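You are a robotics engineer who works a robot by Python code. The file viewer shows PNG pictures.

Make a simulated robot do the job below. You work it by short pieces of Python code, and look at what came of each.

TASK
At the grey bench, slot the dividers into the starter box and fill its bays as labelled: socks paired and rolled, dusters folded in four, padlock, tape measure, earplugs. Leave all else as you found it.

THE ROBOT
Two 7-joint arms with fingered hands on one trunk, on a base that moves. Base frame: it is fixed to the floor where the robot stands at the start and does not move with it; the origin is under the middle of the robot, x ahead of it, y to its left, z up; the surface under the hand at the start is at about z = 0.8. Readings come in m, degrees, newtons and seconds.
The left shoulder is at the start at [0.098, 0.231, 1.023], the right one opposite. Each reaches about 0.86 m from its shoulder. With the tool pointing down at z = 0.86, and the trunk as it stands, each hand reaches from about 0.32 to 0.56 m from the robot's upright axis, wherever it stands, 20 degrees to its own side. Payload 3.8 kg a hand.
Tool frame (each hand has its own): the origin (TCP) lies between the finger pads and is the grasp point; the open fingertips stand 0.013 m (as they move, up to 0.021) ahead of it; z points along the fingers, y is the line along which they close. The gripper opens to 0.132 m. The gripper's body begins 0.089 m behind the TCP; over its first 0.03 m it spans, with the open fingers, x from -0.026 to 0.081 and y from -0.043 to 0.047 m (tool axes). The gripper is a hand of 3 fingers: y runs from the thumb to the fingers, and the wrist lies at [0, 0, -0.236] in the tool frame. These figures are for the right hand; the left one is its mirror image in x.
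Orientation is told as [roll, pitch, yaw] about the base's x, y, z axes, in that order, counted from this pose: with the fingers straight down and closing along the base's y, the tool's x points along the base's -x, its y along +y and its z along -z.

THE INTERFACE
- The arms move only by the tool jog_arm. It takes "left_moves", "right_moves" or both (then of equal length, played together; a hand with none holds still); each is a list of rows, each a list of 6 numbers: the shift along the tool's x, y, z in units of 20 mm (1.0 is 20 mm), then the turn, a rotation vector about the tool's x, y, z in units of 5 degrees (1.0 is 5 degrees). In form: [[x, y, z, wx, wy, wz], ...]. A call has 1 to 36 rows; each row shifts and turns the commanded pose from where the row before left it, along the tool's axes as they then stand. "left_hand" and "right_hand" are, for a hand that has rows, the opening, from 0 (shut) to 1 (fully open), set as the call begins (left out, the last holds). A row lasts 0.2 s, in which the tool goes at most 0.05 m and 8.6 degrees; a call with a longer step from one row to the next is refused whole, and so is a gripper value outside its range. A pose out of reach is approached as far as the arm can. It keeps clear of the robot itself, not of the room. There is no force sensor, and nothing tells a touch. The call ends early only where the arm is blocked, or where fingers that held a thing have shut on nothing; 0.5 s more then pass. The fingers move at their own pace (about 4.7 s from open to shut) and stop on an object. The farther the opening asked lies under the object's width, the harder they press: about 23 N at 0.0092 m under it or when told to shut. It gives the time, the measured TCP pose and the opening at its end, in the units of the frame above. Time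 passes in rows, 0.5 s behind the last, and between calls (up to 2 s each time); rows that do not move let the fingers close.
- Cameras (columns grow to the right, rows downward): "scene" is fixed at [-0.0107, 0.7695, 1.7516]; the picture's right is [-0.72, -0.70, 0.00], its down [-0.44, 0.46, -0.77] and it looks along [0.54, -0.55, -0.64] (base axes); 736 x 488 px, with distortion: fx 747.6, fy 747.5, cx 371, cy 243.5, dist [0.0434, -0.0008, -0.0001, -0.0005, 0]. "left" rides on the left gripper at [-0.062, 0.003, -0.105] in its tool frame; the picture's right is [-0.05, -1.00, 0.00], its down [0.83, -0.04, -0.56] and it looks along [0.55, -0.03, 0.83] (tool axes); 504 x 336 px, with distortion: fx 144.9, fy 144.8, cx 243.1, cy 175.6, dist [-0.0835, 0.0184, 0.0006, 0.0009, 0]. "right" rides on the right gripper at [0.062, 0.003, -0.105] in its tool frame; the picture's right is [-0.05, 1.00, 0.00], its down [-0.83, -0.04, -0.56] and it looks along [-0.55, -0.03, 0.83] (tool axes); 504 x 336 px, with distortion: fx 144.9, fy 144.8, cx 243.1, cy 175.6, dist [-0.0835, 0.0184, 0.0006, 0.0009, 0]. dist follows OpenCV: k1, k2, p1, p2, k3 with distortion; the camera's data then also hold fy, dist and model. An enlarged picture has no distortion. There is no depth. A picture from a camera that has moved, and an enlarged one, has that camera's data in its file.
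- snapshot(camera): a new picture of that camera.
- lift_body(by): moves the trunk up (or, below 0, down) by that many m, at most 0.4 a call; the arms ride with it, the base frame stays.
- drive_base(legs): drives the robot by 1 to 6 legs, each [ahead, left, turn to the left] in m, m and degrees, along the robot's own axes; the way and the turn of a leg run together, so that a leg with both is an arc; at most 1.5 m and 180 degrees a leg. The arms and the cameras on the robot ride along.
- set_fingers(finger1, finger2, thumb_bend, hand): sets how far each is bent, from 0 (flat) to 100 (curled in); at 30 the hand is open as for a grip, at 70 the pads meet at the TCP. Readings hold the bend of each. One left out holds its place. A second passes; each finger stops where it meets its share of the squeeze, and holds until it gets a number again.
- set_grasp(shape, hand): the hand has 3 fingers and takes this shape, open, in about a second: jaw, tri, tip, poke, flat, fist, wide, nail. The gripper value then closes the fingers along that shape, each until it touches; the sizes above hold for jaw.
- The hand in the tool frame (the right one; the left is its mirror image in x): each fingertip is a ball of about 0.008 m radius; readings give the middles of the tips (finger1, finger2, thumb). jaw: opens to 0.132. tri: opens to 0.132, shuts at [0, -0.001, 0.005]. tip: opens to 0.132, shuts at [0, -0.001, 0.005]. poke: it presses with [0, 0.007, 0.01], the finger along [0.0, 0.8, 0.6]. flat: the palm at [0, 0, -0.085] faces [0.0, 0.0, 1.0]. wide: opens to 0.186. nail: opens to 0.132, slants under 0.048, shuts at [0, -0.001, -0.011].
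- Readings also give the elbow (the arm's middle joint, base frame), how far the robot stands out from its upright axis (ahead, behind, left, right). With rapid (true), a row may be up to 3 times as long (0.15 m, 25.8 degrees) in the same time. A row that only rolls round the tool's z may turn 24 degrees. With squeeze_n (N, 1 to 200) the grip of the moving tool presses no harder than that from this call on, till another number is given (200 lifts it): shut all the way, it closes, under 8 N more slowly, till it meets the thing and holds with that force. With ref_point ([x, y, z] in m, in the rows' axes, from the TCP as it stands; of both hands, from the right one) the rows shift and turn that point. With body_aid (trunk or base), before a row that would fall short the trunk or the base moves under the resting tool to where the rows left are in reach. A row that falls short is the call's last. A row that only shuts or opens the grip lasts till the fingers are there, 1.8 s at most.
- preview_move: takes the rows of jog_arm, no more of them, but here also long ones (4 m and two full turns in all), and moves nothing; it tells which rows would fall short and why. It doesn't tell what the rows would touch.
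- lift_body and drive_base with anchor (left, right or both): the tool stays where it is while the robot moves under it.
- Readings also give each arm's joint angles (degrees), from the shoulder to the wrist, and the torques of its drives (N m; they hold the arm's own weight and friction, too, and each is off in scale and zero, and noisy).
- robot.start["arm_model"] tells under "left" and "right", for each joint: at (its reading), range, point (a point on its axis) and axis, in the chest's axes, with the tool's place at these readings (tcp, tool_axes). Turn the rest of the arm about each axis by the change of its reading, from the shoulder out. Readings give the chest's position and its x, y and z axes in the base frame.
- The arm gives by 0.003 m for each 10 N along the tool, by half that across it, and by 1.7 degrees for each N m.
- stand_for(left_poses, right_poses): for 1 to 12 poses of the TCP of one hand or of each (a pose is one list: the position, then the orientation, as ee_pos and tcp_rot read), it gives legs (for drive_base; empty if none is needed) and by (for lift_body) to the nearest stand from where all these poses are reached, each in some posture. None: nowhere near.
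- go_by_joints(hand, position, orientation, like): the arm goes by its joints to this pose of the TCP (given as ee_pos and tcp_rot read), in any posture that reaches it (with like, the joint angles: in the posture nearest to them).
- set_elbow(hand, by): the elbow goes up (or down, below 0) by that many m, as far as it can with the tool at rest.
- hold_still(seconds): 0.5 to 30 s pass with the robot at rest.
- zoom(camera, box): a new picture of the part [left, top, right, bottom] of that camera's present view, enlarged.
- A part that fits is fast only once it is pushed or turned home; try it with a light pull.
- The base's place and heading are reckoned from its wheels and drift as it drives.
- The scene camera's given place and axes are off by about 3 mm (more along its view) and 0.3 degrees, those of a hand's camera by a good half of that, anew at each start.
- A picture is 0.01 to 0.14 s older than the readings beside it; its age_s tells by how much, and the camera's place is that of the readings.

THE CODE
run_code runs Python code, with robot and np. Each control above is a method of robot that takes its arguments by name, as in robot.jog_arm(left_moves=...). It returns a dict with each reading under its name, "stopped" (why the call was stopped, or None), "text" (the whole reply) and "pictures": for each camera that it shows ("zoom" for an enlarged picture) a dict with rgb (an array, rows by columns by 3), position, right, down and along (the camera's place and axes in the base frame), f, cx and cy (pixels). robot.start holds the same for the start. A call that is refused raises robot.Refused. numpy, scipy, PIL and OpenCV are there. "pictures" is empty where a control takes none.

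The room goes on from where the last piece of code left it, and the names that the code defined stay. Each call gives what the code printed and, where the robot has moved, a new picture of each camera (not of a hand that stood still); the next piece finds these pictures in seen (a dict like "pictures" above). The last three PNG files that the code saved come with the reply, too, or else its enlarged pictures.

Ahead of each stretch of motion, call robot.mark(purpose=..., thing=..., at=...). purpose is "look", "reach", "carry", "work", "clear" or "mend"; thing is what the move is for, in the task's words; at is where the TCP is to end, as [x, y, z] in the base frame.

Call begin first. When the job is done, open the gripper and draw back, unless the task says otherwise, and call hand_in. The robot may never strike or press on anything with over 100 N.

Request:
begin()

```text
The code runs in /workdir/runs/start0.
t: 0.0
left_ee_pos: [0.4675, 0.1966, 1.0213]
left_tcp_rot: [-0.5, -0.2, 0.0]
left_gripper_width: 0.132
left_shape: jaw
left_bend: [30.0, 30.0, 30.0]
left_fingertips: [[-0.0114, 0.0741, 0.0047], [0.0122, 0.0732, 0.0056], [0.0002, -0.0749, 0.0039]]
left_joint angles: [155.6, 76.7, -91.9, 101.6, -57.5, 100.4, -31.6]
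left_joint torques: [10.51, -1.49, 6.33, -2.49, -0.06, -0.04, 0.17]
left_elbow: [0.294, 0.4321, 1.1861]
right_ee_pos: [0.3587, -0.0917, 1.0016]
right_tcp_rot: [-0.3, -0.1, 0.1]
right_gripper_width: 0.132
right_shape: jaw
right_bend: [30.0, 30.0, 30.0]
right_fingertips: [[0.0119, 0.0741, 0.0045], [-0.0116, 0.0738, 0.0052], [0.0008, -0.0751, 0.003]]
right_joint angles: [148.1, 65.5, -71.5, 119.1, 126.9, -98.0, 0.4]
right_joint torques: [11.7, 1.26, 5.0, -2.6, -0.01, -0.03, -0.03]
right_elbow: [0.3371, -0.3832, 1.18]
trunk travel left (down, up): [-0.306, 0.176]
robot x, y, heading: [0.0016, 0.0008, 0.0]
stands out: [0.55, 0.29, 0.5, 0.45]
chest position: [0.0543, -0.0, 1.0071]
chest axes: [[0.8464, 0.0, -0.5326], [0.0, 1.0, 0.0], [0.5326, 0.0, 0.8464]]
at 0 s; pictures: scene, right, left
```

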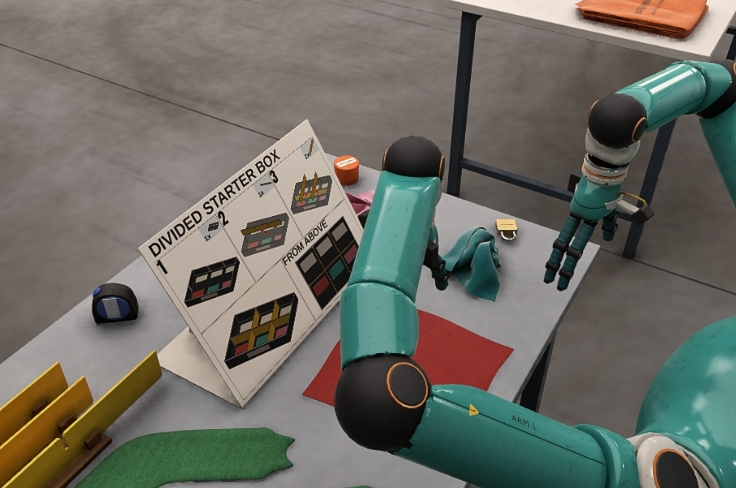

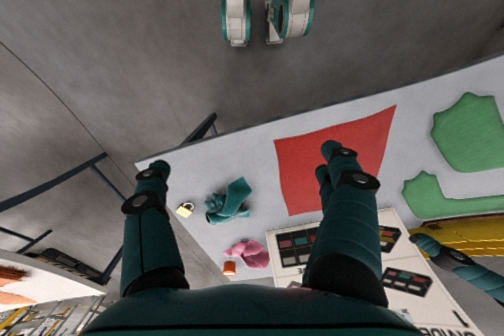

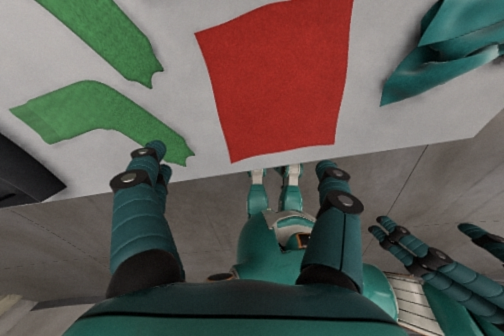

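```python
import numpy as np, cv2, json
from PIL import Image
print(robot.start.keys())
print(robot.start['arm_model'])
def save(p,name,sc=1):
    im=Image.fromarray(np.asarray(p['rgb']).astype(np.uint8))
    if sc!=1: im=im.resize((int(im.width*sc),int(im.height*sc)),Image.LANCZOS)
    im.save(name)
z=robot.zoom(camera='scene',box=[130,110,380,410])
print(z['pictures']['zoom']['rgb'].shape, z['pictures']['zoom'].keys())
save(z['pictures']['zoom'],'a.png')
z=robot.zoom(camera='scene',box=[210,280,320,380])
save(z['pictures']['zoom'],'b.png')
z=robot.zoom(camera='scene',box=[275,205,385,320])
save(z['pictures']['zoom'],'c.png')
for k,p in robot.start['pictures'].items():
    print(k,{a:b for a,b in p.items() if a!='rgb'})
```

```text
dict_keys(['stopped', 'text', 't', 'left_ee_pos', 'left_tcp_rot', 'left_gripper_width', 'left_shape', 'left_bend', 'left_fingertips', 'left_joint angles', 'left_joint torques', 'left_elbow', 'right_ee_pos', 'right_tcp_rot', 'right_gripper_width', 'right_shape', 'right_bend', 'right_fingertips', 'right_joint angles', 'right_joint torques', 'right_elbow', 'trunk travel left (down, up)', 'robot x, y, heading', 'stands out', 'chest position', 'chest axes', 'pictures', 'arm_model'])
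{'left': {'at': [155.56, 76.68, -91.85, 101.63, -57.51, 100.39, -31.62], 'range': [[-66.0, 170.0], [-23.0, 147.0], [-147.0, 147.0], [2.0, 144.0], [-164.0, 164.0], [-115.0, 115.0], [-172.0, 172.0]], 'point': [[0.02, 0.1739, 0.0], [0.0284, 0.2314, 0.0372], [0.0488, 0.2978, 0.1046], [0.1076, 0.4317, 0.279], [0.1479, 0.3677, 0.344], [0.2158, 0.1985, 0.4318], [0.2452, 0.198, 0.3853]], 'axis': [[0.0, -0.9553, -0.2955], [-0.9104, -0.1223, 0.3953], [-0.21, -0.6865, -0.6961], [0.8984, 0.1454, -0.4145], [-0.3355, 0.8362, -0.4339], [0.7217, 0.5242, 0.4521], [-0.535, 0.0079, 0.8448]], 'slides': [False, False, False, False, False, False, False], 'tcp': [0.3422, 0.1966, 0.2321], 'tool_axes': [[-0.8448, 0.0001, -0.535], [0.0043, 1.0, -0.0066], [0.535, -0.0079, -0.8448]]}, 'right': {'at': [148.08, 65.46, -71.47, 119.08, 126.94, -98.04, 0.42], 'range': [[-66.0, 170.0], [-23.0, 147.0], [-147.0, 147.0], [2.0, 144.0], [-164.0, 164.0], [-115.0, 115.0], [-172.0, 172.0]], 'point': [[0.02, -0.1739, 0.0], [0.0308, -0.2318, 0.036], [0.0648, -0.2846, 0.1096], [0.1474, -0.3832, 0.2973], [0.1504, -0.2911, 0.3353], [0.1342, -0.0905, 0.3574], [0.1636, -0.0908, 0.3109]], 'axis': [[0.0, -0.9553, 0.2955], [0.8488, -0.1563, -0.5052], [0.352, -0.546, 0.7603], [-0.9302, -0.1134, 0.3492], [-0.0798, 0.9908, 0.1091], [0.8454, 0.0093, 0.534], [0.5341, -0.0049, -0.8454]], 'slides': [False, False, False, False, False, False, False], 'tcp': [0.2604, -0.0917, 0.1575], 'tool_axes': [[-0.8454, -0.0019, -0.5341], [0.001, 1.0, -0.0052], [0.5341, -0.0049, -0.8454]]}}
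(486, 736, 3) dict_keys(['position', 'right', 'down', 'along', 'f', 'cx', 'cy', 'age_s', 'rgb'])
scene {'position': array([-0.0107,  0.7695,  1.7516]), 'right': array([-0.7185, -0.6955,  0.    ]), 'down': array([-0.4434,  0.4581, -0.7705]), 'along': array([ 0.5358, -0.5536, -0.6375]), 'f': 747.6, 'cx': 371.0, 'cy': 243.5, 'fy': 747.5, 'dist': array([ 0.0434, -0.0008, -0.0001, -0.0005,  0.    ]), 'model': 'radial', 'age_s': 0.044}
right {'position': array([ 0.2957, -0.0877,  1.106 ]), 'right': array([ 0.05  ,  0.9988, -0.0036]), 'down': array([ 0.8298, -0.0396,  0.5567]), 'along': array([ 0.5559, -0.0307, -0.8307]), 'f': 144.9, 'cx': 243.1, 'cy': 175.6, 'fy': 144.8, 'dist': array([-0.0835,  0.0184,  0.0006,  0.0009,  0.    ]), 'model': 'radial', 'age_s': 0.03}
left {'position': array([0.529 , 0.2011, 1.1262]), 'right': array([ 0.052 , -0.9986,  0.0069]), 'down': array([-0.8319, -0.0395,  0.5534]), 'along': array([-0.5524, -0.0345, -0.8329]), 'f': 144.9, 'cx': 243.1, 'cy': 175.6, 'fy': 144.8, 'dist': array([-0.0835,  0.0184,  0.0006,  0.0009,  0.    ]), 'model': 'radial', 'age_s': 0.021}
at 0 s; pictures: a.png, b.png, c.png
```

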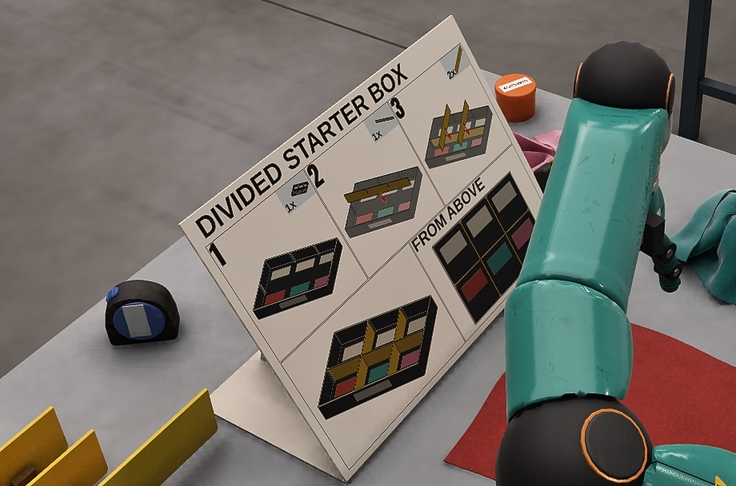

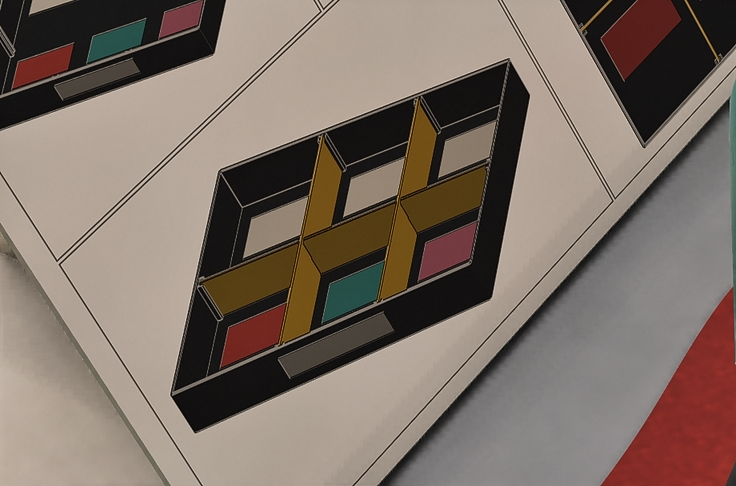

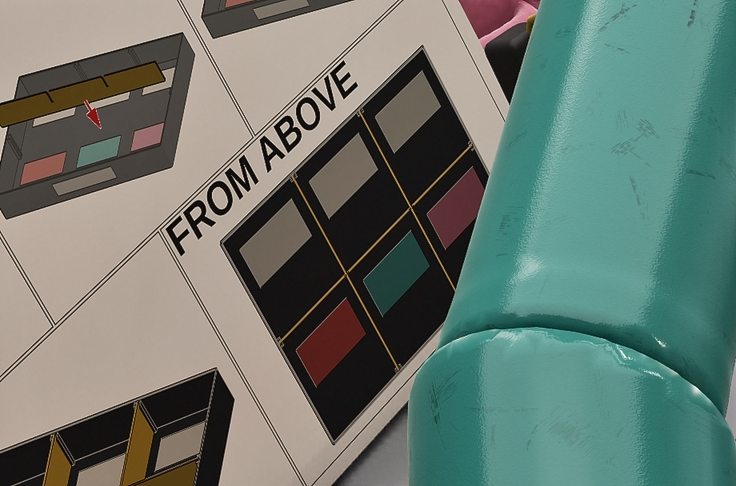

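```python
def Z(cam,box,name):
    z=robot.zoom(camera=cam,box=[int(b) for b in box]); p=z['pictures']['zoom']; save(p,name); return p
Z('scene',[190,130,350,270],'a.png')
Z('scene',[0,320,250,488],'b.png')
Z('scene',[320,140,560,320],'c.png')
```

```text
at 0 s; pictures: a.png, b.png, c.png
```

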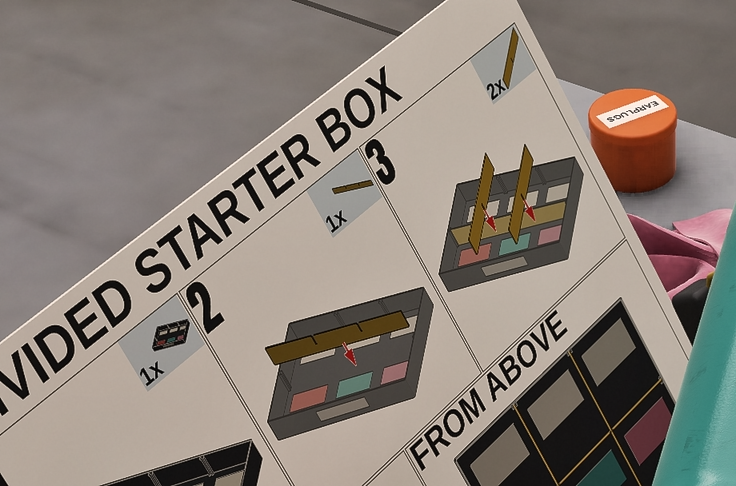

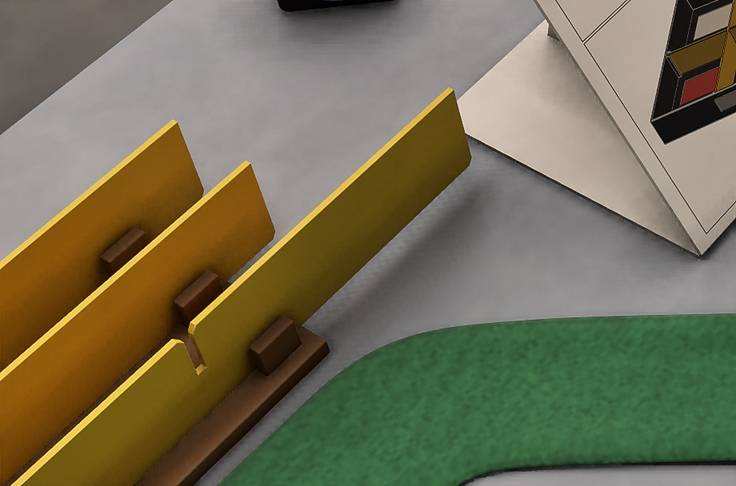

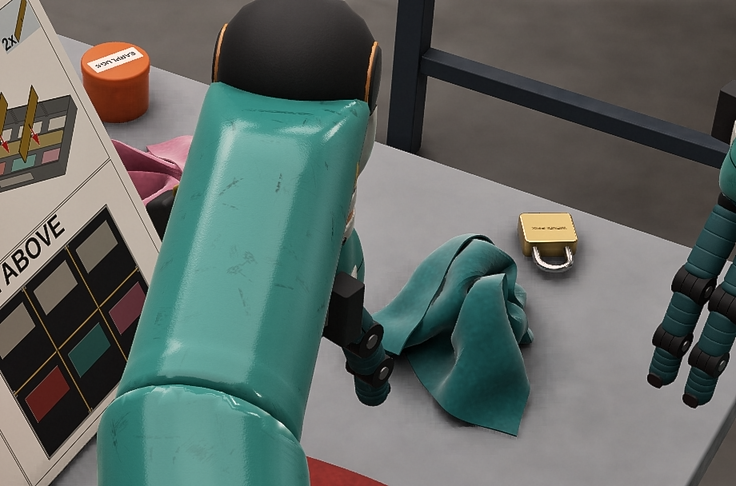

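```python
Z('left',[0,0,252,220],'a.png')
Z('right',[330,50,504,300],'b.png')
Z('right',[140,130,340,300],'c.png')
```

```text
at 0 s; pictures: a.png, b.png, c.png
```

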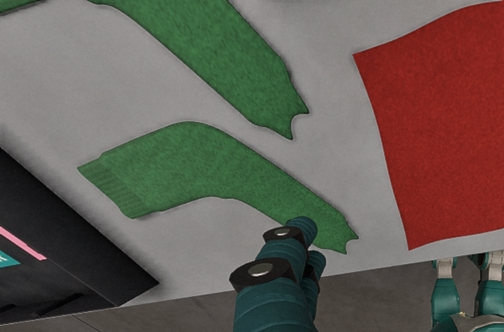

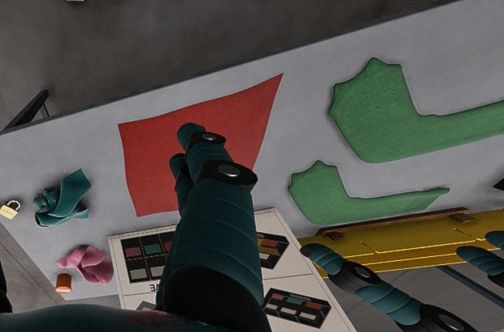

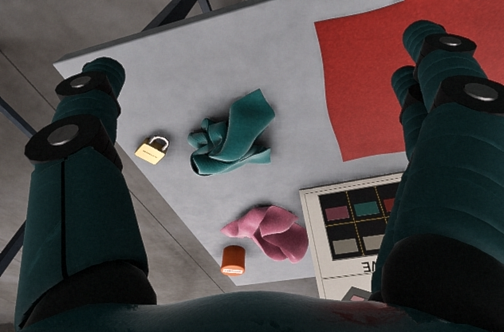

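```python
from scipy.spatial.transform import Rotation as Rot
def proj(p,P):
    P=np.asarray(P,float); d=P-p['position']
    x=d@p['right']; y=d@p['down']; z=d@p['along']
    zz=np.where(z>1e-6,z,np.nan)
    a=x/zz;b=y/zz
    if 'dist' in p and p['dist'] is not None:
        k1,k2,p1,p2,k3=p['dist']; r2=a*a+b*b
        k=1+k1*r2+k2*r2**2+k3*r2**3
        a,b=a*k+2*p1*a*b+p2*(r2+2*a*a), b*k+p1*(r2+2*b*b)+2*p2*a*b
    return np.stack([p['cx']+p['f']*a,p['cy']+p.get('fy',p['f'])*b],-1)
def ray(p,u,v):
    a=(u-p['cx'])/p['f']; b=(v-p['cy'])/p.get('fy',p['f'])
    if 'dist' in p and p['dist'] is not None:
        k1,k2,p1,p2,k3=p['dist']; a0,b0=a,b
        for _ in range(200):
            r2=a*a+b*b; k=1+k1*r2+k2*r2**2+k3*r2**3
            a=(a0-(2*p1*a*b+p2*(r2+2*a*a)))/k; b=(b0-(p1*(r2+2*b*b)+2*p2*a*b))/k
    d=a*np.array(p['right'])+b*np.array(p['down'])+np.array(p['along'])
    return d/np.linalg.norm(d)
def hit(p,u,v,z=0.8):
    d=ray(p,u,v); t=(z-p['position'][2])/d[2]; return p['position']+t*d
def tri(obs):
    A=np.zeros((3,3));b=np.zeros(3)
    for p,u,v in obs:
        d=ray(p,u,v); M=np.eye(3)-np.outer(d,d); A+=M; b+=M@p['position']
    X=np.linalg.solve(A,b)
    return X,[np.round(proj(p,X)-[u,v],1) for p,u,v in obs]
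def ortho(p,xr,yr,z=0.8,res=0.001,grid=0.05,name=None):
    # picture: up = +x, left = +y
    xs=np.arange(xr[1],xr[0],-res); ys=np.arange(yr[1],yr[0],-res)
    X,Y=np.meshgrid(xs,ys,indexing='ij')
    P=np.stack([X,Y,np.full_like(X,z)],-1)
    uv=proj(p,P); uv=np.nan_to_num(uv,nan=-10).astype(np.float32)
    im=cv2.remap(np.asarray(p['rgb']).astype(np.uint8),uv[...,0],uv[...,1],cv2.INTER_CUBIC)
    im=np.ascontiguousarray(im)
    raw=im.copy()
    if grid:
        ov=im.copy()
        for x in np.arange(np.ceil(xr[0]/grid)*grid,xr[1],grid):
            r=int(round((xr[1]-x)/res)); cv2.line(ov,(0,r),(im.shape[1],r),(255,255,0),1)
        for y in np.arange(np.ceil(yr[0]/grid)*grid,yr[1],grid):
            c=int(round((yr[1]-y)/res)); cv2.line(ov,(c,0),(c,im.shape[0]),(255,255,0),1)
        im=cv2.addWeighted(ov,0.3,im,0.7,0)
        for x in np.arange(np.ceil(xr[0]/grid)*grid,xr[1],grid):
            r=int(round((xr[1]-x)/res)); cv2.putText(im,'%.2f'%x,(2,r-2),cv2.FONT_HERSHEY_SIMPLEX,0.38,(0,255,255),1)
        for y in np.arange(np.ceil(yr[0]/grid)*grid,yr[1],grid):
            c=int(round((yr[1]-y)/res)); cv2.putText(im,'%.2f'%y,(c+2,12),cv2.FONT_HERSHEY_SIMPLEX,0.38,(0,255,255),1)
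    if name: Image.fromarray(im).save(name)
    return raw
S0=robot.start['pictures']
ortho(S0['scene'],(0.2,1.1),(-0.35,1.0),res=0.00125,grid=0.1,name='a.png')
ortho(S0['left'],(0.2,1.1),(-0.35,1.2),res=0.00125,grid=0.1,name='b.png')
ortho(S0['right'],(0.2,1.1),(-0.35,1.2),res=0.00125,grid=0.1,name='c.png')
```

```text
at 0 s; pictures: a.png, b.png, c.png
```

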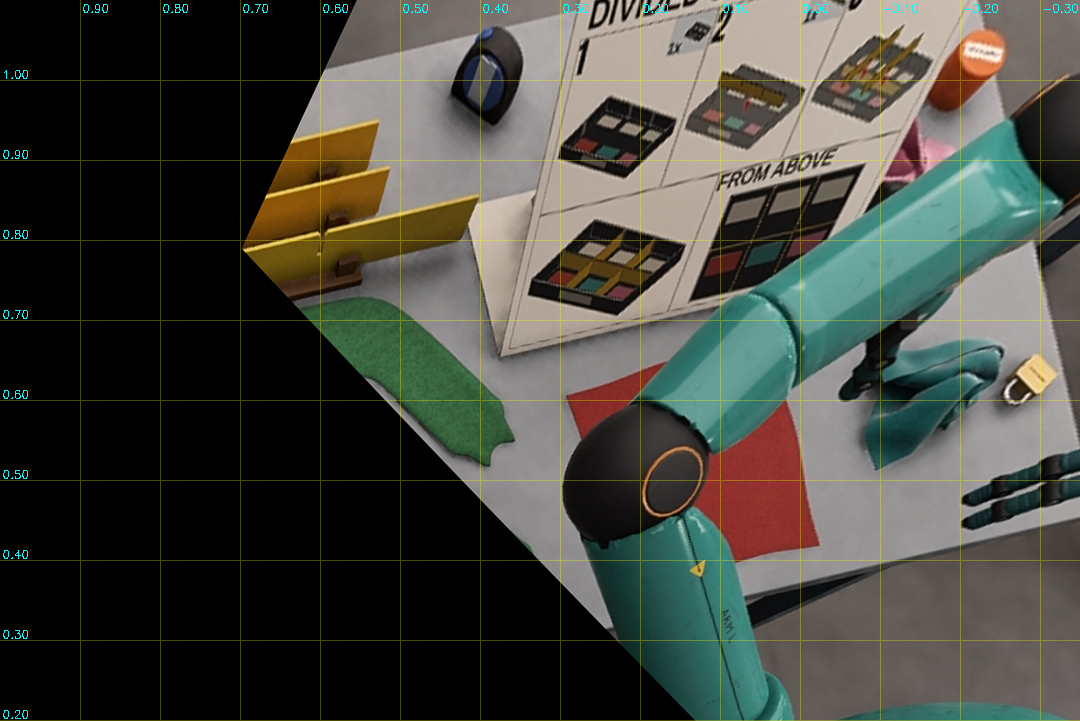

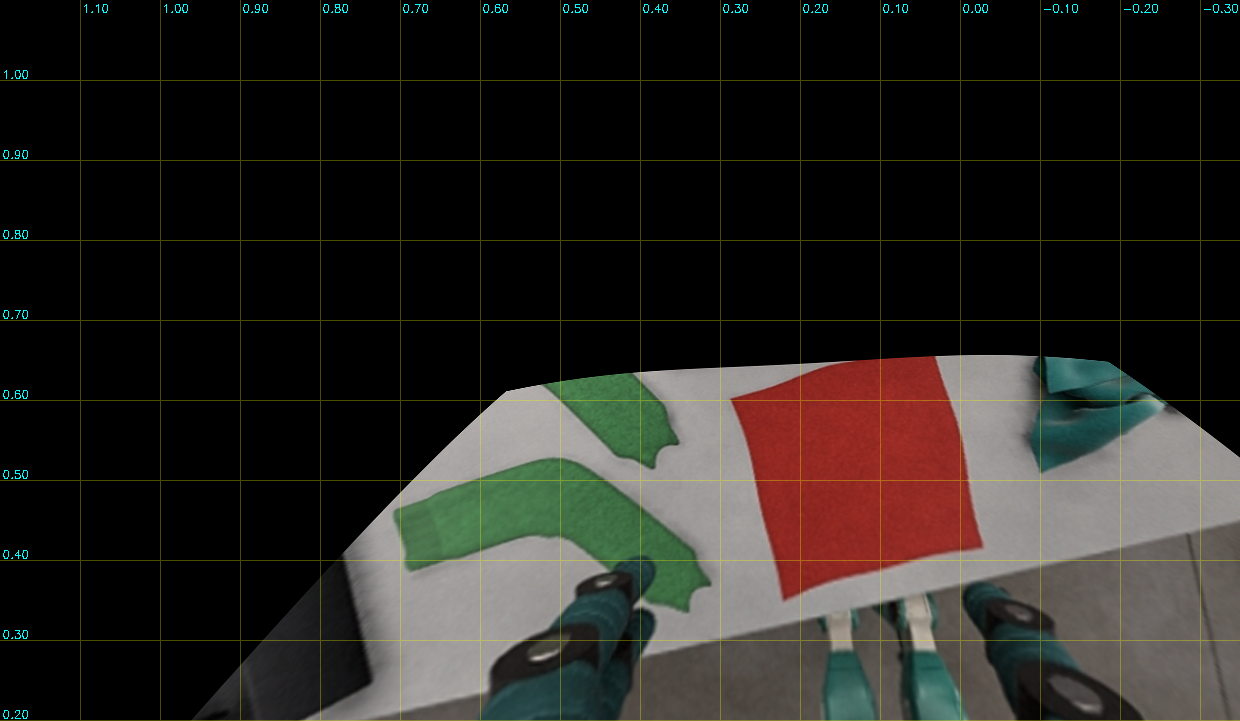

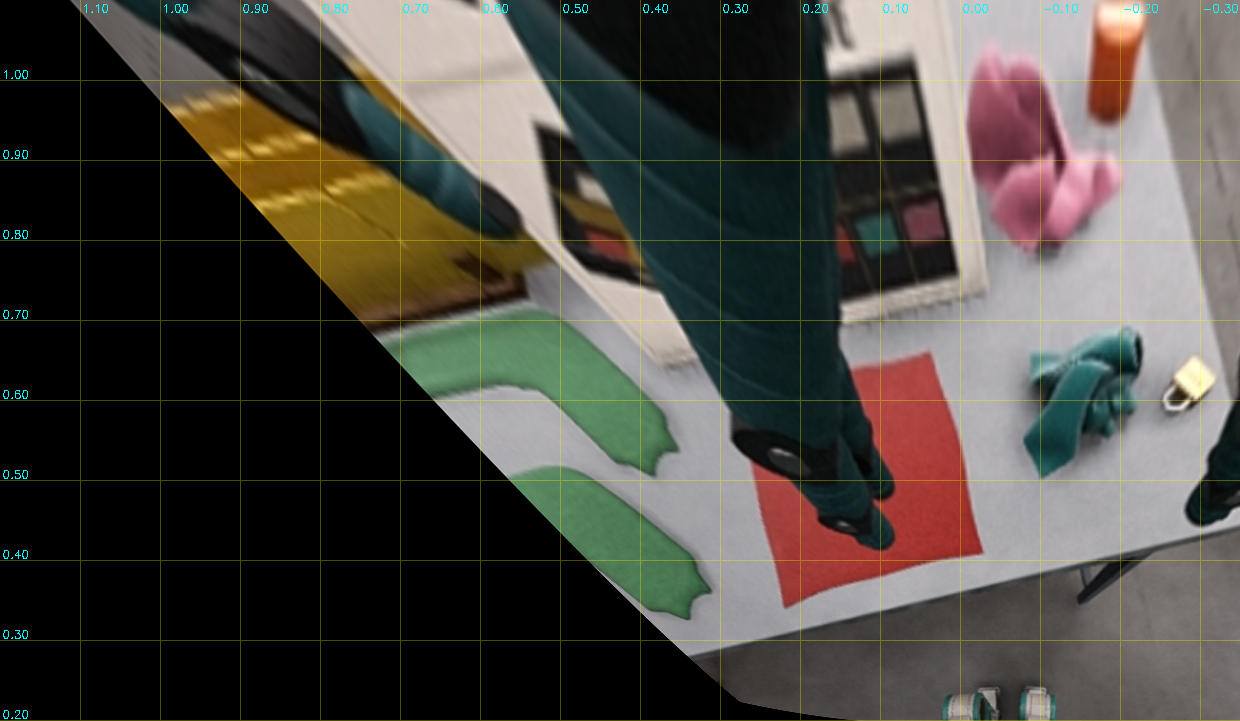

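```python
pa=Z('scene',[470,320,550,380],'a.png')
pb=Z('left',[300,110,370,170],'b.png')
pc=Z('right',[250,110,310,170],'c.png')
```

```text
at 0 s; pictures: a.png, b.png, c.png
```

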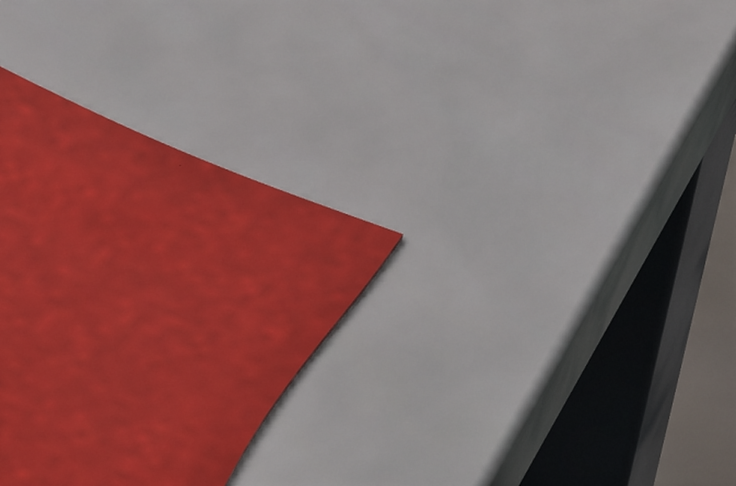

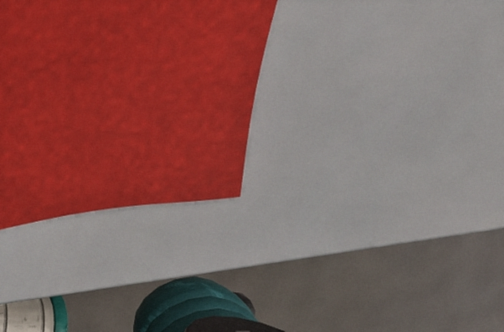

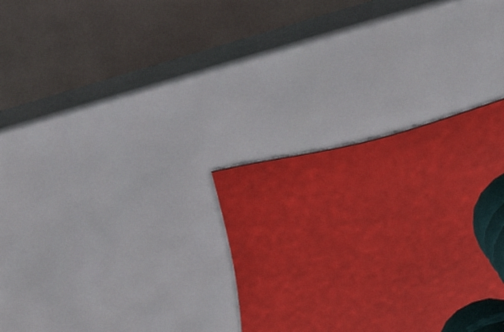

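```python
print({k:v for k,v in pb.items() if k!='rgb'})
print(tri([(pa,402,234),(pb,240.5,196),(pc,212,171)]))
print(tri([(pa,402,234),(pb,240.5,196)]))
print(tri([(pb,240.5,196),(pc,212,171)]))
print(tri([(pa,402,234),(pc,212,171)]))
for z in (0.795,0.8):
  print(hit(pb,0,303,z),hit(pb,503,229,z),hit(S0['left'],0,208,z),hit(S0['left'],472,137,z),hit(S0['scene'],599,245,z),hit(S0['scene'],510,410,z))
print(hit(S0['right'],135,163),hit(S0['right'],503,50))
print(robot.stand_for(left_poses=[[0.70,0.65,0.88,0,0,12]],right_poses=[[0.72,0.55,0.88,0,0,12]]))
```

```text
{'position': array([0.529 , 0.2011, 1.1262]), 'right': array([ 0.052 , -0.9986,  0.0069]), 'down': array([-0.8319, -0.0395,  0.5534]), 'along': array([-0.5524, -0.0345, -0.8329]), 'f': 739.1, 'cx': -242.6, 'cy': 360.5, 'age_s': 0.021}
(array([ 0.41481852, -0.02770278,  0.79925849]), [array([22.7,  1.5]), array([-8.8, -1.1]), array([-0.7, 11.1])])
(array([ 0.41700261, -0.02520698,  0.80348536]), [array([  9.7, -11.2]), array([-7.2, -2.5])])
(array([ 0.41246921, -0.02951835,  0.79962305]), [array([-6.6,  4.2]), array([-4.6,  6.2])])
(array([ 0.41552861, -0.02649714,  0.7960364 ]), [array([14.7, 13.3]), array([0.8, 9.8])])
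[0.35059915 0.06493182 0.795     ] [ 0.40290757 -0.16967441  0.795     ] [0.13560935 1.02448302 0.795     ] [ 0.45481854 -0.38432989  0.795     ] [ 0.463161   -0.37420509  0.795     ] [0.34919988 0.08234225 0.795     ]
[0.3532924  0.06698749 0.8       ] [ 0.40481114 -0.16407697  0.8       ] [0.14154822 1.01205272 0.8       ] [ 0.45593842 -0.37549188  0.8       ] [ 0.46068421 -0.36822712  0.8       ] [0.34731874 0.08593392 0.8       ]
[ 0.44914459 -0.36935179  0.8       ] [0.2743284 0.3341793 0.8      ]
{'stopped': None, 'text': 'legs: [[0.225, 0.375, 0.0], [0.0, 0.0, 15.0]]\nby: 0.1', 'legs': [[0.225, 0.375, 0.0], [0.0, 0.0, 15.0]], 'by': 0.1, 'pictures': {}}
at 0 s; pictures: scene
```

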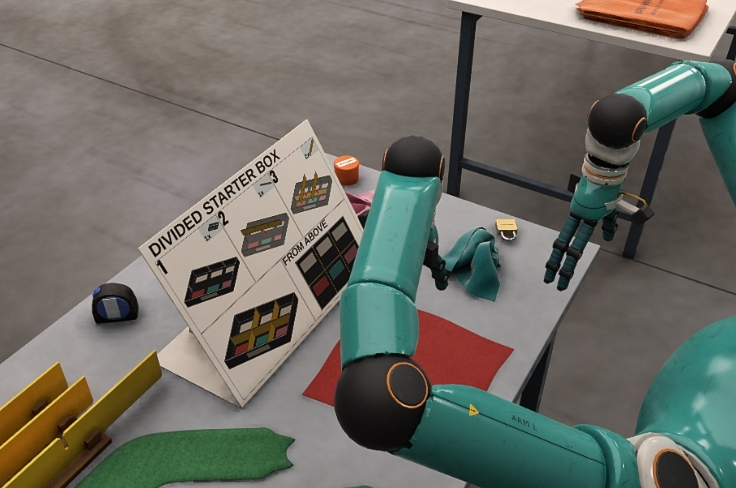

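```python
pa=Z('left',[190,130,400,320],'a.png')
pb=Z('right',[170,0,370,150],'b.png')
pc=Z('left',[0,110,110,230],'c.png')
```

```text
at 0 s; pictures: a.png, b.png, c.png
```

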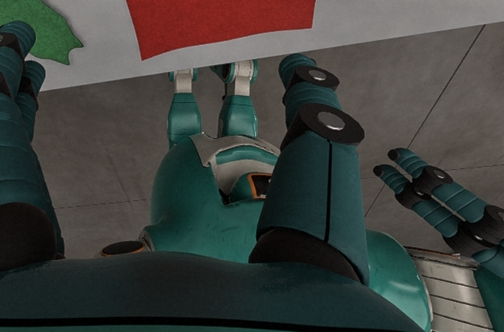

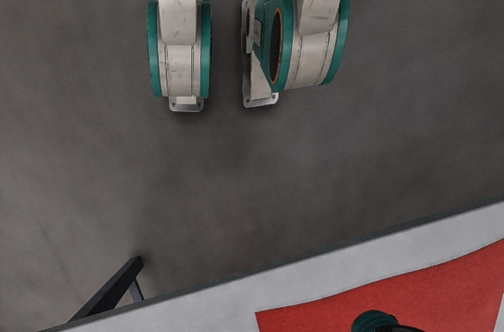

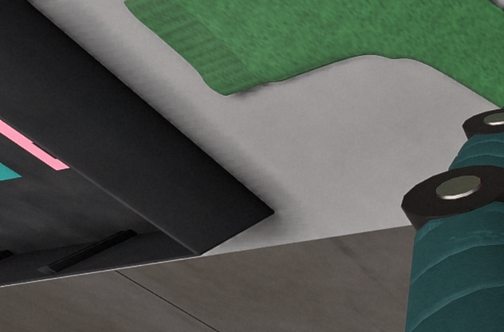

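```python
TH=np.radians(12.7); U=np.array([np.cos(TH),np.sin(TH),0]); V=np.array([-np.sin(TH),np.cos(TH),0]); W=np.array([0,0,1.])
RB=np.stack([U,V,W],1)
def B(u,v,z): return u*U+v*V+z*W      # bench -> base
def toB(P): return np.asarray(P)@RB   # base -> bench
R0=np.diag([-1.,1,-1])
def rpy2R(r): return Rot.from_euler('xyz',r,degrees=True).as_matrix()@R0
def R2rpy(R): return Rot.from_matrix(R@R0).as_euler('xyz',degrees=True)
AM=robot.start['arm_model']
def fk(h,q,full=False):
    m=AM[h]; R=np.eye(3); t=np.zeros(3); pts=[];ax=[]
    for i in range(7):
        a=np.array(m['axis'][i]); a=a/np.linalg.norm(a); p=np.array(m['point'][i])
        pts.append(R@p+t); ax.append(R@a)
        Ri=Rot.from_rotvec(a*np.radians(q[i]-m['at'][i])).as_matrix()
        t=R@(p-Ri@p)+t; R=R@Ri
    P=R@np.array(m['tcp'])+t; Rt=R@np.array(m['tool_axes']).T
    return (P,Rt,np.array(pts),np.array(ax)) if full else (P,Rt)
st=robot.start
def chest(s): return np.array(s['chest position']),np.array(s['chest axes']).T
for h in('left','right'):
    c,Rc=chest(st); P,Rt,pts,ax=fk(h,st[h+'_joint angles'],True)
    print(c+Rc@P,R2rpy(Rc@Rt)); print(np.round(pts@Rc.T+c,3))
for uv in [(640,400),(660,360),(700,328),(636,430)]:
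    print(uv,[np.round(hit(S0['scene'],*uv,z),3) for z in (1.1,1.0,0.9,0.8)])
print(tri([(S0['right'],236,44),(S0['left'],293,166)]))
for uv in [(240,250),(250,215),(300,215),(275,215)]:
    print(uv,[np.round(hit(S0['left'],*uv,z),3) for z in (0.9,0.8,0.7,0.6)])
```

```text
[0.46762349 0.19683638 1.0214196 ] [-0.45491974 -0.16216894  0.06745523]
[[0.071 0.174 0.996]
 [0.098 0.231 1.023]
 [0.151 0.298 1.07 ]
 [0.294 0.432 1.186]
 [0.363 0.368 1.22 ]
 [0.467 0.199 1.258]
 [0.467 0.198 1.203]]
[ 0.3587826  -0.09176238  1.00170503] [-0.25356193 -0.15344966  0.09636758]
[[ 0.071 -0.174  0.996]
 [ 0.1   -0.232  1.021]
 [ 0.167 -0.285  1.065]
 [ 0.337 -0.383  1.18 ]
 [ 0.36  -0.291  1.211]
 [ 0.358 -0.091  1.238]
 [ 0.358 -0.091  1.183]]
(640, 400) [array([0.142, 0.192, 1.1  ]), array([0.165, 0.103, 1.   ]), array([0.189, 0.015, 0.9  ]), array([ 0.212, -0.074,  0.8  ])]
(660, 360) [array([0.154, 0.124, 1.1  ]), array([0.179, 0.025, 1.   ]), array([ 0.205, -0.074,  0.9  ]), array([ 0.23 , -0.173,  0.8  ])]
(700, 328) [array([0.145, 0.044, 1.1  ]), array([ 0.168, -0.067,  1.   ]), array([ 0.192, -0.179,  0.9  ]), array([ 0.216, -0.29 ,  0.8  ])]
(636, 430) [array([0.126, 0.231, 1.1  ]), array([0.146, 0.148, 1.   ]), array([0.167, 0.065, 0.9  ]), array([ 0.188, -0.017,  0.8  ])]
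(array([ 0.16580731, -0.10146184,  0.45049105]), [array([ 2.1, -3.3]), array([ 1.7, -1.5])])
(240, 250) [array([0.116, 0.187, 0.9  ]), array([-0.066,  0.181,  0.8  ]), array([-0.249,  0.175,  0.7  ]), array([-0.431,  0.169,  0.6  ])]
(250, 215) [array([0.271, 0.17 , 0.9  ]), array([0.157, 0.157, 0.8  ]), array([0.042, 0.143, 0.7  ]), array([-0.072,  0.129,  0.6  ])]
(300, 215) [array([0.274, 0.053, 0.9  ]), array([ 0.162, -0.013,  0.8  ]), array([ 0.049, -0.079,  0.7  ]), array([-0.063, -0.144,  0.6  ])]
(275, 215) [array([0.273, 0.112, 0.9  ]), array([0.16 , 0.073, 0.8  ]), array([0.046, 0.034, 0.7  ]), array([-0.067, -0.006,  0.6  ])]
at 0 s; pictures: none, as the robot has not moved
```

```python
pd1=Z('scene',[40,340,180,460],'a.png')
pd2=Z('right',[400,170,504,270],'b.png')
pd3=Z('scene',[70,270,160,335],'c.png')
```

```text
at 0 s; pictures: a.png, b.png, c.png
```

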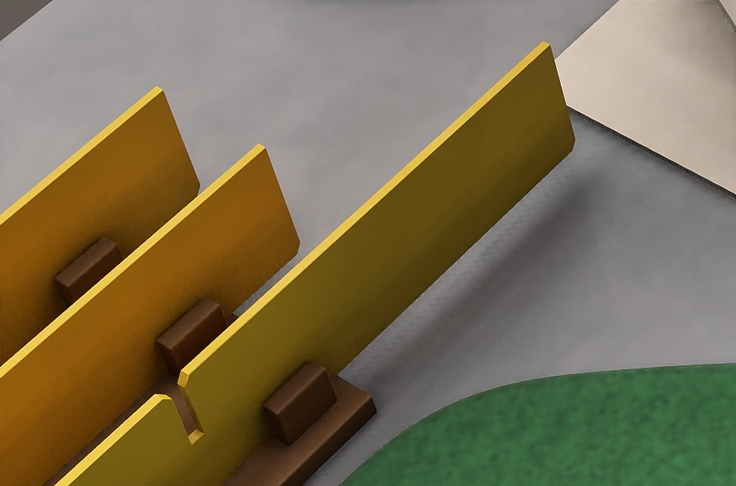

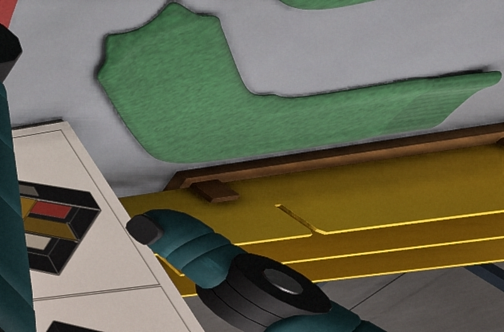

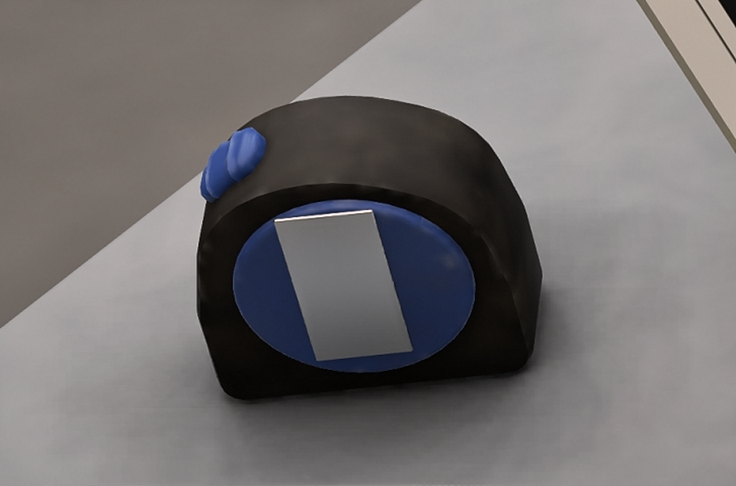

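```python
X,e=tri([(pd1,197,437),(pd2,279,207)]);print(X,toB(X),e)
X,e=tri([(pd1,165,396),(pd2,325,233)]);print(X,toB(X),e)
for z in (0.87,0.875,0.88):
    print(z,[np.round(toB(hit(pd1,*uv,z)),4) for uv in [(546,43),(183,374),(165,396),(62,484),(261,146),(159,88)]])
for z in (0.81,0.815,0.82):
    print(z,[np.round(toB(hit(pd1,*uv,z)),4) for uv in [(575,149),(299,248),(199,188)]])
print(toB(hit(pd1,376,412,0.8)))
print([toB(hit(pd3,*uv,0.8)) for uv in [(230,400),(530,368),(542,300)]])
def pose(u,v,z,yaw,roll=0,pitch=0): return list(np.round(B(u,v,z),4))+[roll,pitch,yaw+12.7]
for hand in('left','right'):
  for yaw in (90,-90):
    r=robot.stand_for(**{hand+'_poses':[pose(0.85,0.42,0.86,yaw),pose(0.85,0.42,0.96,yaw),pose(0.55,0.87,0.96,yaw),pose(0.55,0.87,0.85,yaw)]})
    print(hand,yaw,r['text'])
```

```text
[0.7441302  0.60957966 0.8395071 ] [0.85993849 0.43107181 0.8395071 ] [array([3.1, 8.7]), array([-0. ,  3.1])]
[0.74270533 0.61418055 0.8686681 ] [0.85955997 0.4358734  0.8686681 ] [array([ 3.4, 10. ]), array([0.1, 3.7])]
0.87 [array([0.8662, 0.2446, 0.87  ]), array([0.8646, 0.4246, 0.87  ]), array([0.8627, 0.4342, 0.87  ]), array([0.8642, 0.4767, 0.87  ]), array([0.9207, 0.3384, 0.87  ]), array([0.976 , 0.3385, 0.87  ])]
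0.875 [array([0.8621, 0.2475, 0.875 ]), array([0.8606, 0.4264, 0.875 ]), array([0.8587, 0.436 , 0.875 ]), array([0.8602, 0.4782, 0.875 ]), array([0.9163, 0.3407, 0.875 ]), array([0.9714, 0.3409, 0.875 ])]
0.88 [array([0.8581, 0.2504, 0.88  ]), array([0.8566, 0.4283, 0.88  ]), array([0.8547, 0.4378, 0.88  ]), array([0.8562, 0.4798, 0.88  ]), array([0.912 , 0.3431, 0.88  ]), array([0.9667, 0.3432, 0.88  ])]
0.81 [array([0.8642, 0.2459, 0.81  ]), array([0.9205, 0.3383, 0.81  ]), array([0.9769, 0.3379, 0.81  ])]
0.815 [array([0.8604, 0.2486, 0.815 ]), array([0.9165, 0.3405, 0.815 ]), array([0.9725, 0.3401, 0.815 ])]
0.82 [array([0.8567, 0.2513, 0.82  ]), array([0.9125, 0.3427, 0.82  ]), array([0.9682, 0.3423, 0.82  ])]
[0.84591243 0.37288018 0.8       ]
[array([1.054338  , 0.21094114, 0.8       ]), array([1.00160251, 0.16643668, 0.8       ]), array([1.01571691, 0.14827641, 0.8       ])]
left 90 legs: [[0.225, 0.3, 0.0]]
by: 0.1
left -90 legs: [[0.225, 0.3, 0.0]]
by: 0.1
right 90 legs: [[0.075, 0.525, 0.0], [0.0, 0.0, 60.0]]
by: 0.0
right -90 legs: [[0.075, 0.525, 0.0], [0.0, 0.0, 60.0]]
by: 0.0
at 0 s; pictures: scene
```

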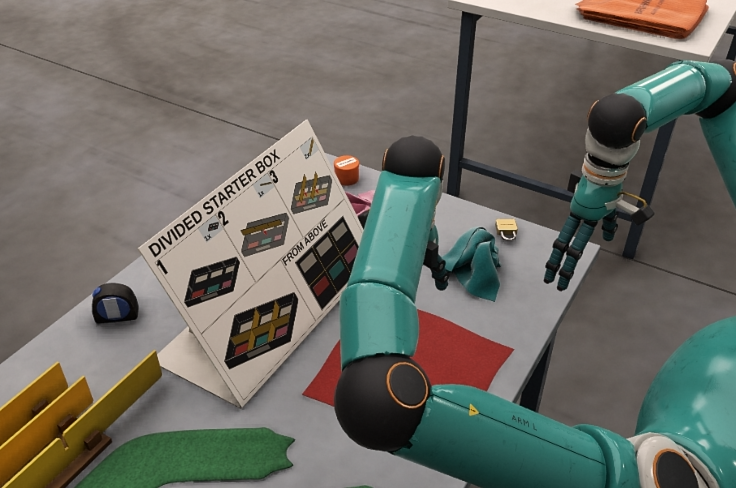

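```python
def q(hand,ps):
    r=robot.stand_for(**{hand+'_poses':ps})
    if r['legs'] is None: return None
    x=np.zeros(3);a=0
    for l in r['legs']:
        x=x+np.array([l[0]*np.cos(a)-l[1]*np.sin(a),l[0]*np.sin(a)+l[1]*np.cos(a),0]); a+=np.radians(l[2])
    return np.round(toB(x)[:2],3),round(np.degrees(a)-12.7,1),r['by']
for hand in('left','right'):
  for yaw in (90,-90):
    for u in (0.865,0.921,0.977):
      print(hand,yaw,u,q(hand,[pose(u,0.522,0.855,yaw),pose(u,0.522,0.93,yaw)]))
print('tape',q('left',[pose(1.04,0.175,0.84,0)]),q('right',[pose(1.04,0.175,0.84,0)]))
print('ear',q('left',[pose(0.914,-0.40,0.83,0)]),q('right',[pose(0.914,-0.40,0.83,0)]))
```

```text
left 90 0.865 (array([0.269, 0.17 ]), np.float64(-12.7), 0.1)
left 90 0.921 (array([0.302, 0.316]), np.float64(-12.7), 0.1)
left 90 0.977 (array([0.302, 0.316]), np.float64(-27.7), 0.1)
left -90 0.865 (array([0.269, 0.17 ]), np.float64(-12.7), 0.1)
left -90 0.921 (array([0.302, 0.316]), np.float64(-12.7), 0.1)
left -90 0.977 (array([0.302, 0.316]), np.float64(-27.7), 0.1)
right 90 0.865 (array([0.278, 0.552]), np.float64(17.3), 0.1)
right 90 0.921 (array([0.262, 0.479]), np.float64(47.3), 0.1)
right 90 0.977 (array([0.278, 0.552]), np.float64(47.3), 0.1)
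right -90 0.865 (array([0.278, 0.552]), np.float64(17.3), 0.1)
right -90 0.921 (array([0.262, 0.479]), np.float64(47.3), 0.1)
right -90 0.977 (array([0.278, 0.552]), np.float64(47.3), 0.1)
tape (array([ 0.293, -0.066]), np.float64(-42.7), 0.1) (array([0.285, 0.243]), np.float64(47.3), 0.1)
ear (array([ 0.291, -0.757]), np.float64(-12.7), 0.0) (array([ 0.293, -0.066]), np.float64(17.3), 0.1)
at 0 s; pictures: scene
```

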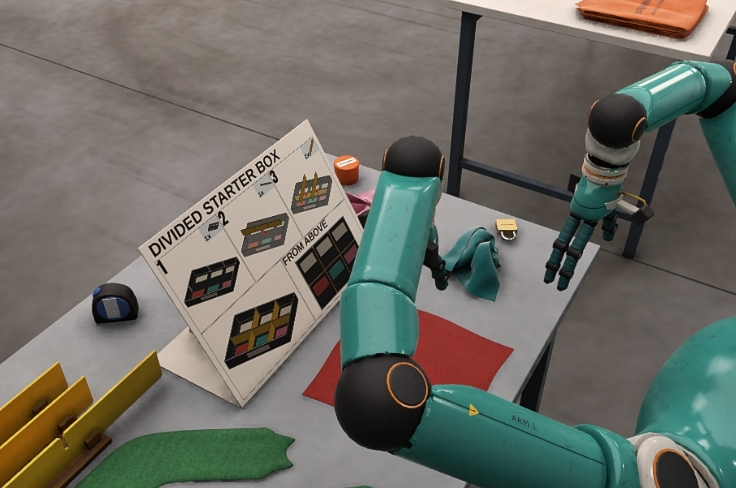

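```python
robot.mark(purpose='reach',thing='long divider',at=list(B(0.865,0.522,0.86)))
S=robot.lift_body(by=0.1); print(S['text'])
```

```text
t: 1.8
left_ee_pos: [0.4684, 0.1966, 1.1202]
left_tcp_rot: [-0.6, 0.0, -0.1]
left_gripper_width: 0.132
left_shape: jaw
left_bend: [30.0, 30.0, 30.0]
left_fingertips: [[-0.0114, 0.0741, 0.0047], [0.0122, 0.0732, 0.0056], [0.0002, -0.0749, 0.0039]]
left_joint angles: [119.5, 68.0, -55.4, 96.3, -69.1, 114.9, -27.3]
left_joint torques: [12.59, 2.93, 6.39, -1.53, 0.0, 0.0, 0.17]
left_elbow: [0.3219, 0.421, 1.2199]
right_ee_pos: [0.3591, -0.0919, 1.1006]
right_tcp_rot: [-0.2, 0.1, 0.1]
right_gripper_width: 0.132
right_shape: jaw
right_bend: [30.0, 30.0, 30.0]
right_fingertips: [[0.0119, 0.0741, 0.0045], [-0.0116, 0.0738, 0.0052], [0.0008, -0.0751, 0.003]]
right_joint angles: [119.2, 54.8, -47.3, 115.0, 118.3, -112.7, 5.8]
right_joint torques: [13.87, 2.7, 5.35, -1.77, 0.0, -0.11, -0.02]
right_elbow: [0.3609, -0.3619, 1.2101]
trunk travel left (down, up): [-0.406, 0.076]
robot x, y, heading: [0.0017, 0.0008, 0.0]
stands out: [0.55, 0.28, 0.5, 0.43]
chest position: [0.0317, 0.0001, 1.1071]
chest axes: [[0.9202, 0.0, -0.3915], [0.0, 1.0, 0.0], [0.3915, 0.0, 0.9202]]
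at 2 s; pictures: scene, right, left
```

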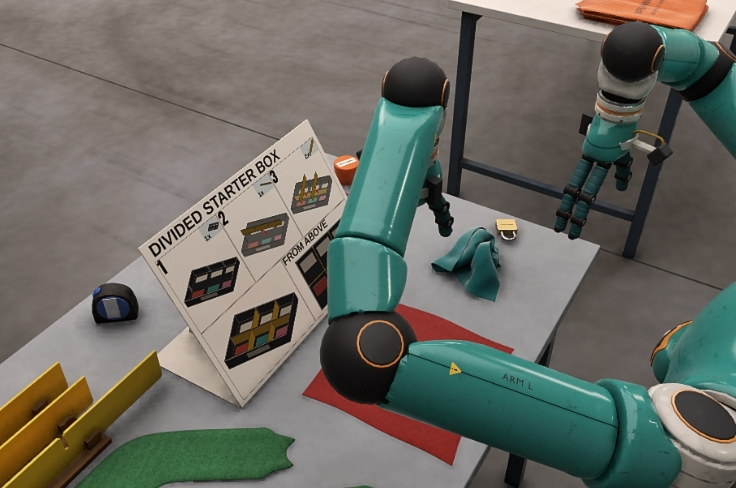

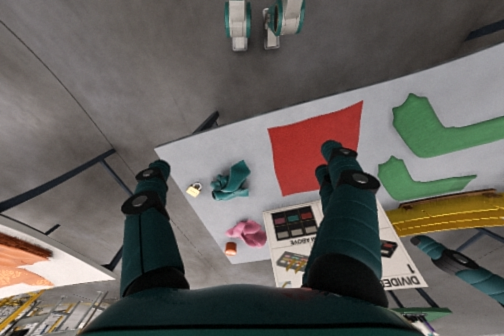

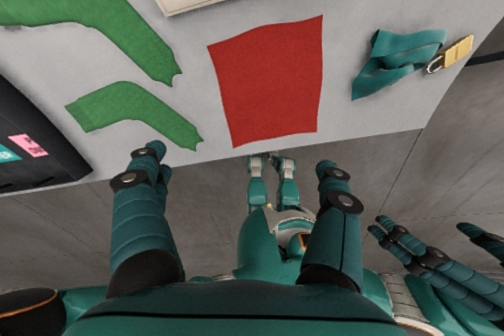

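```python
Z('left',[0,80,110,200],'a.png')
from scipy.optimize import least_squares
def ik(h,c,Rc,P,R,q0,w=0.0):
    Pl=Rc.T@(P-c); Rl=Rc.T@R
    rg=np.array(AM[h]['range']); lo=rg[:,0]+2; hi=rg[:,1]-2
    q0=np.clip(np.array(q0,float),lo+.01,hi-.01)
    def f(qq):
        p,r=fk(h,qq); return np.r_[(p-Pl)*1000,Rot.from_matrix(r@Rl.T).as_rotvec()*300,(qq-q0)*0.004]
    r=least_squares(f,q0,bounds=(lo,hi),max_nfev=60)
    return r.x,np.linalg.norm(r.fun[:3]),np.degrees(np.linalg.norm(r.fun[3:6])/300)
def RyawB(yaw,roll=0,pitch=0): return RB@rpy2R([roll,pitch,yaw])
def chest_at(u,v,hd,cx=0.030,cz=1.107,pit=23.05):
    Rz=Rot.from_euler('z',12.7+hd,degrees=True).as_matrix()
    return B(u,v,0)+Rz@np.array([cx,0,cz]), Rz@Rot.from_euler('y',pit,degrees=True).as_matrix()
for (u,v,hd) in [(0.28,0.75,0),(0.28,0.8,0),(0.28,0.75,15),(0.28,0.7,20)]:
  c,Rc=chest_at(u,v,hd)
  for yaw in(90,-90):
    q0=S['right_joint angles'];out=[]
    for (a,b,z,y) in [(0.865,0.522,0.93,yaw),(0.865,0.522,0.855,yaw),(0.921,0.522,0.855,yaw),(0.977,0.522,0.855,yaw),(0.977,0.522,0.90,yaw),(0.59,0.94,0.93,yaw),(0.59,0.94,0.855,yaw),(0.59,1.033,0.855,0)]:
        qq,e,er=ik('right',c,Rc,B(a,b,z),RyawB(y),q0); out.append((round(e),round(er))); q0=qq
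    print(u,v,hd,yaw,out)
```

```text
0.28 0.75 0 90 [(0, 0), (0, 0), (0, 0), (0, 0), (0, 0), (0, 0), (0, 0), (0, 0)]
0.28 0.75 0 -90 [(0, 0), (0, 0), (0, 0), (0, 0), (0, 0), (0, 0), (0, 0), (0, 0)]
0.28 0.8 0 90 [(0, 0), (0, 0), (0, 0), (3, 1), (3, 1), (0, 0), (0, 0), (0, 0)]
0.28 0.8 0 -90 [(0, 0), (0, 0), (0, 0), (0, 0), (0, 0), (0, 0), (0, 0), (0, 0)]
0.28 0.75 15 90 [(0, 0), (0, 0), (0, 0), (0, 0), (0, 0), (0, 0), (0, 0), (0, 0)]
0.28 0.75 15 -90 [(0, 0), (0, 0), (0, 0), (0, 0), (0, 0), (0, 0), (0, 0), (0, 0)]
0.28 0.7 20 90 [(0, 0), (0, 0), (0, 0), (0, 0), (0, 0), (0, 0), (0, 0), (0, 0)]
0.28 0.7 20 -90 [(0, 0), (0, 0), (0, 0), (0, 0), (0, 0), (0, 0), (0, 0), (0, 0)]
at 2 s; pictures: a.png
```

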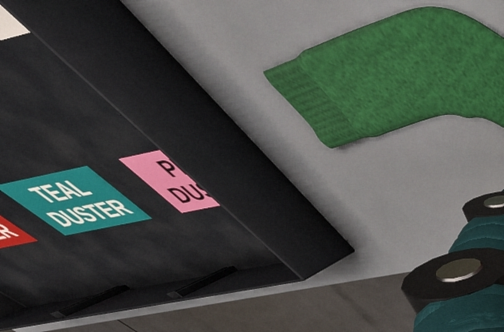

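```python
def leg_to(S,u,v,hd=0):
    x,y,h=S['robot x, y, heading']; t=np.radians(12.7+hd-h); d=B(u,v,0)[:2]-[x,y]
    a=np.radians(h); d=np.array([[np.cos(a),np.sin(a)],[-np.sin(a),np.cos(a)]])@d
    if abs(t)>1e-4:
        M=np.array([[np.sin(t),-(1-np.cos(t))],[1-np.cos(t),np.sin(t)]])/t; d=np.linalg.solve(M,d)
    return [float(d[0]),float(d[1]),float(np.degrees(t))]
S1=dict(seen)
l=leg_to(S,0.27,0.75); print(l)
robot.mark(purpose='reach',thing='long divider',at=list(B(0.865,0.522,0.86)))
S=robot.drive_base(legs=[l]); print(S['text'])
print(toB(np.r_[S['robot x, y, heading'][:2],0]))
```

```text
[0.18399062716918163, 0.7762421050220438, 12.7]
t: 9.0
left_ee_pos: [0.512, 1.0877, 1.1209]
left_tcp_rot: [-0.6, -0.1, 13.0]
left_gripper_width: 0.132
left_shape: jaw
left_bend: [30.0, 30.0, 30.0]
left_fingertips: [[-0.0114, 0.0741, 0.0047], [0.0122, 0.0732, 0.0056], [0.0002, -0.0749, 0.0039]]
left_joint angles: [119.6, 68.1, -55.4, 96.4, -69.1, 114.8, -27.2]
left_joint torques: [12.6, 2.26, 6.27, -1.13, -0.06, -0.03, 0.18]
left_elbow: [0.319, 1.2738, 1.2201]
right_ee_pos: [0.4712, 0.7819, 1.1014]
right_tcp_rot: [-0.2, 0.0, 13.2]
right_gripper_width: 0.132
right_shape: jaw
right_bend: [30.0, 30.0, 30.0]
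right_fingertips: [[0.0119, 0.0741, 0.0045], [-0.0116, 0.0738, 0.0052], [0.0008, -0.0751, 0.003]]
right_joint angles: [119.3, 54.9, -47.3, 115.0, 118.4, -112.7, 5.8]
right_joint torques: [13.52, 3.31, 5.42, -1.51, -0.03, 0.0, -0.05]
right_elbow: [0.5339, 0.5189, 1.2108]
trunk travel left (down, up): [-0.406, 0.076]
robot x, y, heading: [0.1034, 0.7889, 12.9]
stands out: [0.55, 0.28, 0.5, 0.43]
chest position: [0.1316, 0.7975, 1.1073]
chest axes: [[0.8965, 0.2077, -0.3913], [-0.2256, 0.9742, 0.0002], [0.3813, 0.0881, 0.9203]]
[0.27430694 0.7468671  0.        ]
at 9 s; pictures: scene, right, left
```

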